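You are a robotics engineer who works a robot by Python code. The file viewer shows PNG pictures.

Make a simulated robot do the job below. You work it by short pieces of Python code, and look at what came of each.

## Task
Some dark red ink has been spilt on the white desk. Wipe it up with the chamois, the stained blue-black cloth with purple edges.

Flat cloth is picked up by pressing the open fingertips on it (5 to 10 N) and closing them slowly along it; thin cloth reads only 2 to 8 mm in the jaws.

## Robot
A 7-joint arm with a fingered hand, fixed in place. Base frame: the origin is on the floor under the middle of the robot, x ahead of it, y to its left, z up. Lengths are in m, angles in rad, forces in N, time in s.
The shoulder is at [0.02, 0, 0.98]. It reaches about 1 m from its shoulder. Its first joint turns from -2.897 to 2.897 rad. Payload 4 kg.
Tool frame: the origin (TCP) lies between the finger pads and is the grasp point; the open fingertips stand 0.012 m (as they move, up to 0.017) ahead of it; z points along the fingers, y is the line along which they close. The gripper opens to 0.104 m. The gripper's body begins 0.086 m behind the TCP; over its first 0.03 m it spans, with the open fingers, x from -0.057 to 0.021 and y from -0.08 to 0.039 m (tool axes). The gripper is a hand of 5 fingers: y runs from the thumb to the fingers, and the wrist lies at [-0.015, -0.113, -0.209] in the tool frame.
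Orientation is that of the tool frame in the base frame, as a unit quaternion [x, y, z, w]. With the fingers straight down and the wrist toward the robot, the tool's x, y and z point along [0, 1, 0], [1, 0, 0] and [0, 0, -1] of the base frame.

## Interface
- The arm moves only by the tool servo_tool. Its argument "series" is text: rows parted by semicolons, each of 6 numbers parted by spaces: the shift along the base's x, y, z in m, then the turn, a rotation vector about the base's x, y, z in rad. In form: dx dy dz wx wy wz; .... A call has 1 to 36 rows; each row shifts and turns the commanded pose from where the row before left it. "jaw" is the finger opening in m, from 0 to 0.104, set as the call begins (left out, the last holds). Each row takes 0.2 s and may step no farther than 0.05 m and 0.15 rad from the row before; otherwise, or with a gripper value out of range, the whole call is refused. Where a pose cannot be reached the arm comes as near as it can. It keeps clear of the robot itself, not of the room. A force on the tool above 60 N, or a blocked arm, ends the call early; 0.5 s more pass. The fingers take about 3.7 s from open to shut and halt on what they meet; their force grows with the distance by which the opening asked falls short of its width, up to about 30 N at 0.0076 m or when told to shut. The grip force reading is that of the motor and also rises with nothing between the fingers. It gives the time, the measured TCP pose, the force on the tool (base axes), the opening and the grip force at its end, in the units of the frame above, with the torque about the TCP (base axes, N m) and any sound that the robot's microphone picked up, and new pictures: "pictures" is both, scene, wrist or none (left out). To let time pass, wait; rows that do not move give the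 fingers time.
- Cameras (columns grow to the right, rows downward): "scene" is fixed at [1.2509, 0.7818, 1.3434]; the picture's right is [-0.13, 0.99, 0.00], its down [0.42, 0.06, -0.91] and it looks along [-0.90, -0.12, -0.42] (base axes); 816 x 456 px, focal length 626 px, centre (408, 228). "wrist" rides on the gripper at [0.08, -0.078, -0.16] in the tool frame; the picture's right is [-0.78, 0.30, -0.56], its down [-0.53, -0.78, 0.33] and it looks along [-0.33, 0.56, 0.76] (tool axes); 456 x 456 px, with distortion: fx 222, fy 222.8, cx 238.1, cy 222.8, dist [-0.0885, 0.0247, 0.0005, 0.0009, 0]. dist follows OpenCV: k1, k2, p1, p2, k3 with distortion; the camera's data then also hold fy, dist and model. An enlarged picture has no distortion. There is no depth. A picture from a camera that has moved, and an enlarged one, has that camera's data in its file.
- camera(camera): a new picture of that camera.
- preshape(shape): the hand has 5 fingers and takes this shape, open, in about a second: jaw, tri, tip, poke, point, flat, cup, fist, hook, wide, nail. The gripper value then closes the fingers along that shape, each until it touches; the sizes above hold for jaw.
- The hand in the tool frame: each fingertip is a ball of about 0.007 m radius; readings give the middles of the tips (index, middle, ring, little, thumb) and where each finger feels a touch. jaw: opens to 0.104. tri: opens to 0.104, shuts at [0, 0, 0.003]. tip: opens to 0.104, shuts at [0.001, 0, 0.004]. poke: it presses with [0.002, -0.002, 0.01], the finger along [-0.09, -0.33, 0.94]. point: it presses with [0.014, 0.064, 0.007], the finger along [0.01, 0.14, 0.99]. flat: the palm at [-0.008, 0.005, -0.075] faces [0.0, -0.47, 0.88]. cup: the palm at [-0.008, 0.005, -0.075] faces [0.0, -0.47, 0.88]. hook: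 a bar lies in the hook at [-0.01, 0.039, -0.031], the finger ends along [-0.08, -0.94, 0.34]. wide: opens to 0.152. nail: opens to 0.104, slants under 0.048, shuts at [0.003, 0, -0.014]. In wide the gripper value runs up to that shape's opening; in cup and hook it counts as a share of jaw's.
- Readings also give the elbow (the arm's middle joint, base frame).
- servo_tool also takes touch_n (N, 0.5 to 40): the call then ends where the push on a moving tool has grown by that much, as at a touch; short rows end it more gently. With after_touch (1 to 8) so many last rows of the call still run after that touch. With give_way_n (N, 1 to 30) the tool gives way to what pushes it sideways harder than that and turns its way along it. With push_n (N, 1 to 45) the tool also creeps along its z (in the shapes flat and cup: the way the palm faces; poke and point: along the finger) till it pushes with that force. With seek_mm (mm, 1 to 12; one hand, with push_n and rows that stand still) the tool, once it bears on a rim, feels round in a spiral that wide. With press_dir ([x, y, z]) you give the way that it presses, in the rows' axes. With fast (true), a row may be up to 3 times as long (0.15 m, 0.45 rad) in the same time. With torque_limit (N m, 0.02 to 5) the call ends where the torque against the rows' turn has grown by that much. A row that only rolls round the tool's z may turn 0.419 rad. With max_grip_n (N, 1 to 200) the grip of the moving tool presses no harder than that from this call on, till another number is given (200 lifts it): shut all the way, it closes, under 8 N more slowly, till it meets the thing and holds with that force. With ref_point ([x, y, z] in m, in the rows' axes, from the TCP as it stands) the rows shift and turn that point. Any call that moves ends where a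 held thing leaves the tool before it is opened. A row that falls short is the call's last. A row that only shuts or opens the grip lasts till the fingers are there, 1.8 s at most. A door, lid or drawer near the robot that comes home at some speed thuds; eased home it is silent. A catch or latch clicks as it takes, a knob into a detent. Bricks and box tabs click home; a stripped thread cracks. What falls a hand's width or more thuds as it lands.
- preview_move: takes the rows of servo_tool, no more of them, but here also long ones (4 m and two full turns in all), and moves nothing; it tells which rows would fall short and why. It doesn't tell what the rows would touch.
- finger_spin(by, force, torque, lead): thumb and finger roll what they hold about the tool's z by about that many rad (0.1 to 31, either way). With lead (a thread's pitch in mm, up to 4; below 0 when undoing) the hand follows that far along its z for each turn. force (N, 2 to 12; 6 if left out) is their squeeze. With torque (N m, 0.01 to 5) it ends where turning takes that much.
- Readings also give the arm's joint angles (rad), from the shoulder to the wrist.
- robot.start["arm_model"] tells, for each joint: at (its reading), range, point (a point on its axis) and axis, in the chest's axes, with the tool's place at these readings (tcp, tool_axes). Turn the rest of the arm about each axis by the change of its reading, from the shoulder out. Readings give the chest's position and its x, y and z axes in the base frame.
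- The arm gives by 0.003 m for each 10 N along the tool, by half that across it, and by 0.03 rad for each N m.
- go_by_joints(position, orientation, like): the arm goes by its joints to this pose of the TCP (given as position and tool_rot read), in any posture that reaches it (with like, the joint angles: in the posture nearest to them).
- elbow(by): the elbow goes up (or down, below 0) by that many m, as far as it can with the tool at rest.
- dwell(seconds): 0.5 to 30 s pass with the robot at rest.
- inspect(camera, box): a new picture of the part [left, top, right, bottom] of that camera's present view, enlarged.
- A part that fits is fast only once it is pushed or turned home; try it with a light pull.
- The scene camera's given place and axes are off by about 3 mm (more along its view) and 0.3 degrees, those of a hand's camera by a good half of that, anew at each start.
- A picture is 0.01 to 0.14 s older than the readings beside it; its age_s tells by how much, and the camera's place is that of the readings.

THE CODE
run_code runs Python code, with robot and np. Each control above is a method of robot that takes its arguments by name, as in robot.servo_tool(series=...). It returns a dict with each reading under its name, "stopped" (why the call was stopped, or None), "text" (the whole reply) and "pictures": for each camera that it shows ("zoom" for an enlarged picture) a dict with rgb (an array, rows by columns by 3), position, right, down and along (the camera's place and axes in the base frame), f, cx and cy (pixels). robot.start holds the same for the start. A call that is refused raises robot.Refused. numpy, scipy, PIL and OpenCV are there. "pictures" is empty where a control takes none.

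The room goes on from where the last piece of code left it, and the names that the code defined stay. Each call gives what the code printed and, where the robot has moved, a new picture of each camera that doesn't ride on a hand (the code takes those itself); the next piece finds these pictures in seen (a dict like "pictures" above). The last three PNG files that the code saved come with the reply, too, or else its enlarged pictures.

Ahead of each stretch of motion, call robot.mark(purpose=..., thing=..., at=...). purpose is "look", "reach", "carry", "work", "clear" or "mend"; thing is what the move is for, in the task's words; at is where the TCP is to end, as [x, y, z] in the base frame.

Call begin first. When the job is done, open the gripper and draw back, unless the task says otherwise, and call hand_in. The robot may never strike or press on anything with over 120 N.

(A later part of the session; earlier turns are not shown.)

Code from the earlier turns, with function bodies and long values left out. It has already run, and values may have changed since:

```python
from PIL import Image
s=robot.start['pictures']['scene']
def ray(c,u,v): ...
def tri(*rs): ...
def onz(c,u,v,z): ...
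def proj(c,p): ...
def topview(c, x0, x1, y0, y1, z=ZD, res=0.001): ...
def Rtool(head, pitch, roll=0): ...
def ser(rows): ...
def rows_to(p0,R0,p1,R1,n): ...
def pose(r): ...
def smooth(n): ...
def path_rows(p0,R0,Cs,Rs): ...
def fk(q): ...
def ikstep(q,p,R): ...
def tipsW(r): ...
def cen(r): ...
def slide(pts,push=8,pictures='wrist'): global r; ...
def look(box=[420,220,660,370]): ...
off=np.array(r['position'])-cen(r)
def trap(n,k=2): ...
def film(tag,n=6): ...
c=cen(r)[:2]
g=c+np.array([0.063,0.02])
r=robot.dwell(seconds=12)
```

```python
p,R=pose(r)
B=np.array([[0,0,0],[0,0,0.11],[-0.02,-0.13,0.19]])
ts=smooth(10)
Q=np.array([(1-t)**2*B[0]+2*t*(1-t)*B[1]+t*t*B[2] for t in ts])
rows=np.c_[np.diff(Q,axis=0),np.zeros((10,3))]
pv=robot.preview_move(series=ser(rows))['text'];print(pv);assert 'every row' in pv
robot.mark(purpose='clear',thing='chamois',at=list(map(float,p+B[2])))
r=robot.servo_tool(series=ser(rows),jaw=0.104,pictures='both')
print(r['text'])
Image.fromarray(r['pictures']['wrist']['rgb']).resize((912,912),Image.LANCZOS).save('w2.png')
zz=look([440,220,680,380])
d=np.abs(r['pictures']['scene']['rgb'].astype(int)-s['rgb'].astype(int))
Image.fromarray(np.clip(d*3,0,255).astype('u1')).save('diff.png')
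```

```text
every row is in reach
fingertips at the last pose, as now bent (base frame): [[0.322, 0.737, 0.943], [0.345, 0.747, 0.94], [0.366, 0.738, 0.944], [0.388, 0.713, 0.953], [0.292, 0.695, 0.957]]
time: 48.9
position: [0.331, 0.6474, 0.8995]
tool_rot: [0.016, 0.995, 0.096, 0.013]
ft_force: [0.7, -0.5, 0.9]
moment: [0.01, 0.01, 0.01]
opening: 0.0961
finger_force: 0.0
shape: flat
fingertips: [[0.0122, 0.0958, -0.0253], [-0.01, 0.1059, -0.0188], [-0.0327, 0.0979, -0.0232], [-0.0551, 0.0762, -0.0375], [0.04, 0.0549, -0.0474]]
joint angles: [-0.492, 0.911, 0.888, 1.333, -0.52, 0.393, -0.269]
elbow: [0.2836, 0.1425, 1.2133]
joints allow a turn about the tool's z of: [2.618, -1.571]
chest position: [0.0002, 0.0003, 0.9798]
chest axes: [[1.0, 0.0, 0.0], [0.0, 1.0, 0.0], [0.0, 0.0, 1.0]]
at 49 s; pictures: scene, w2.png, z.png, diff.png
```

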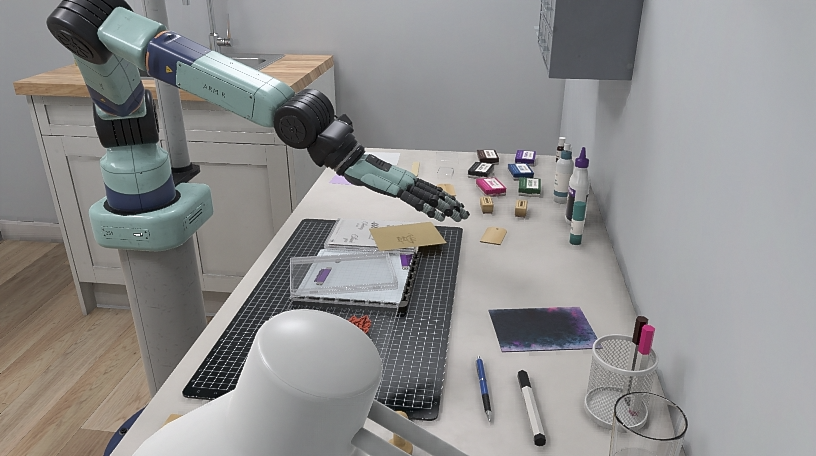

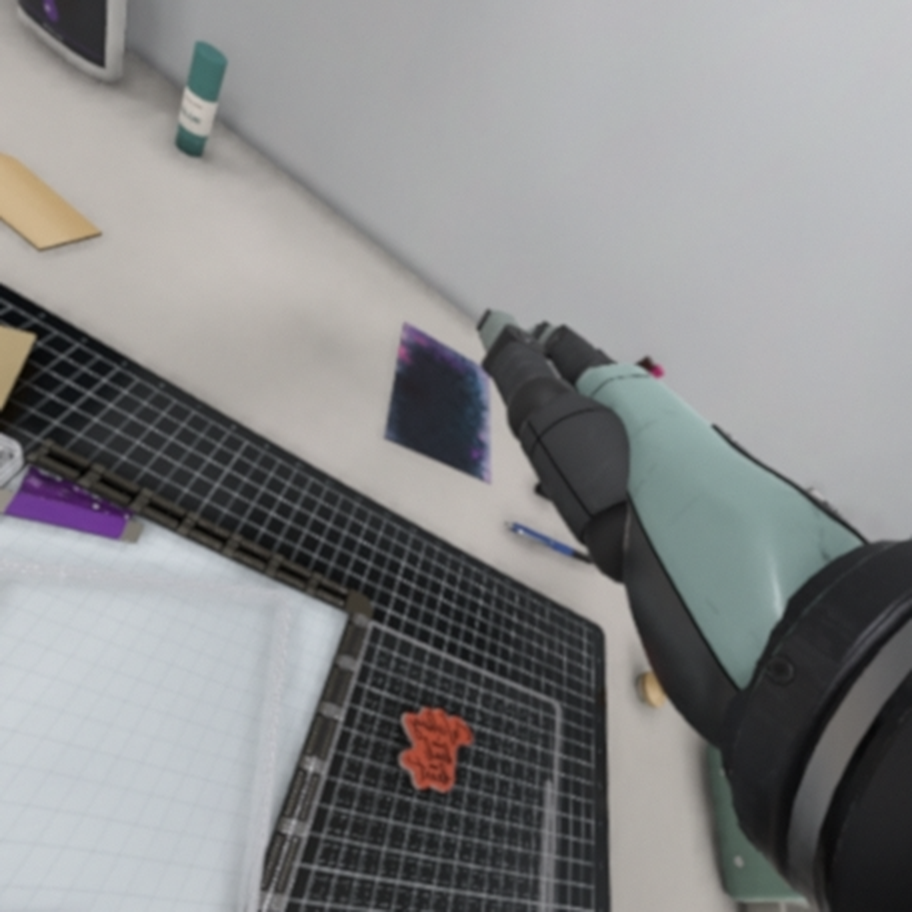

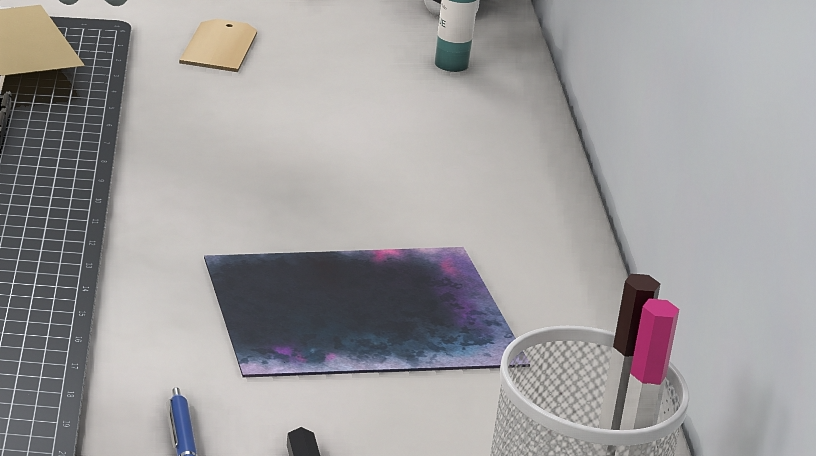

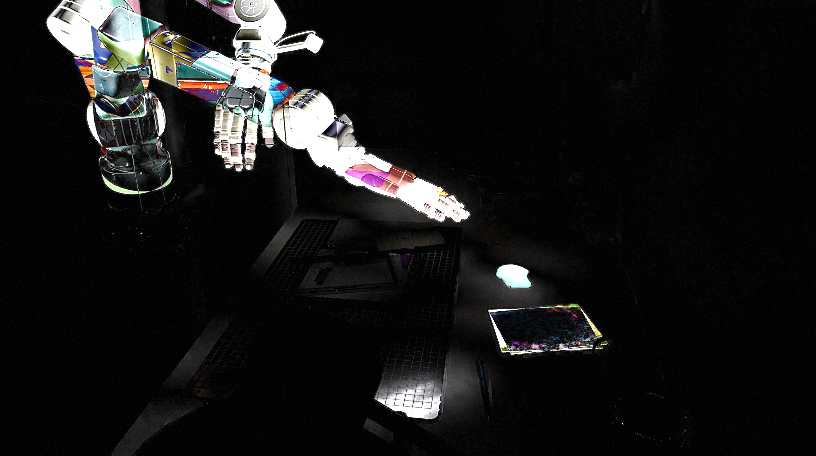

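Request:
hand_in()

```text
Handed in.
```

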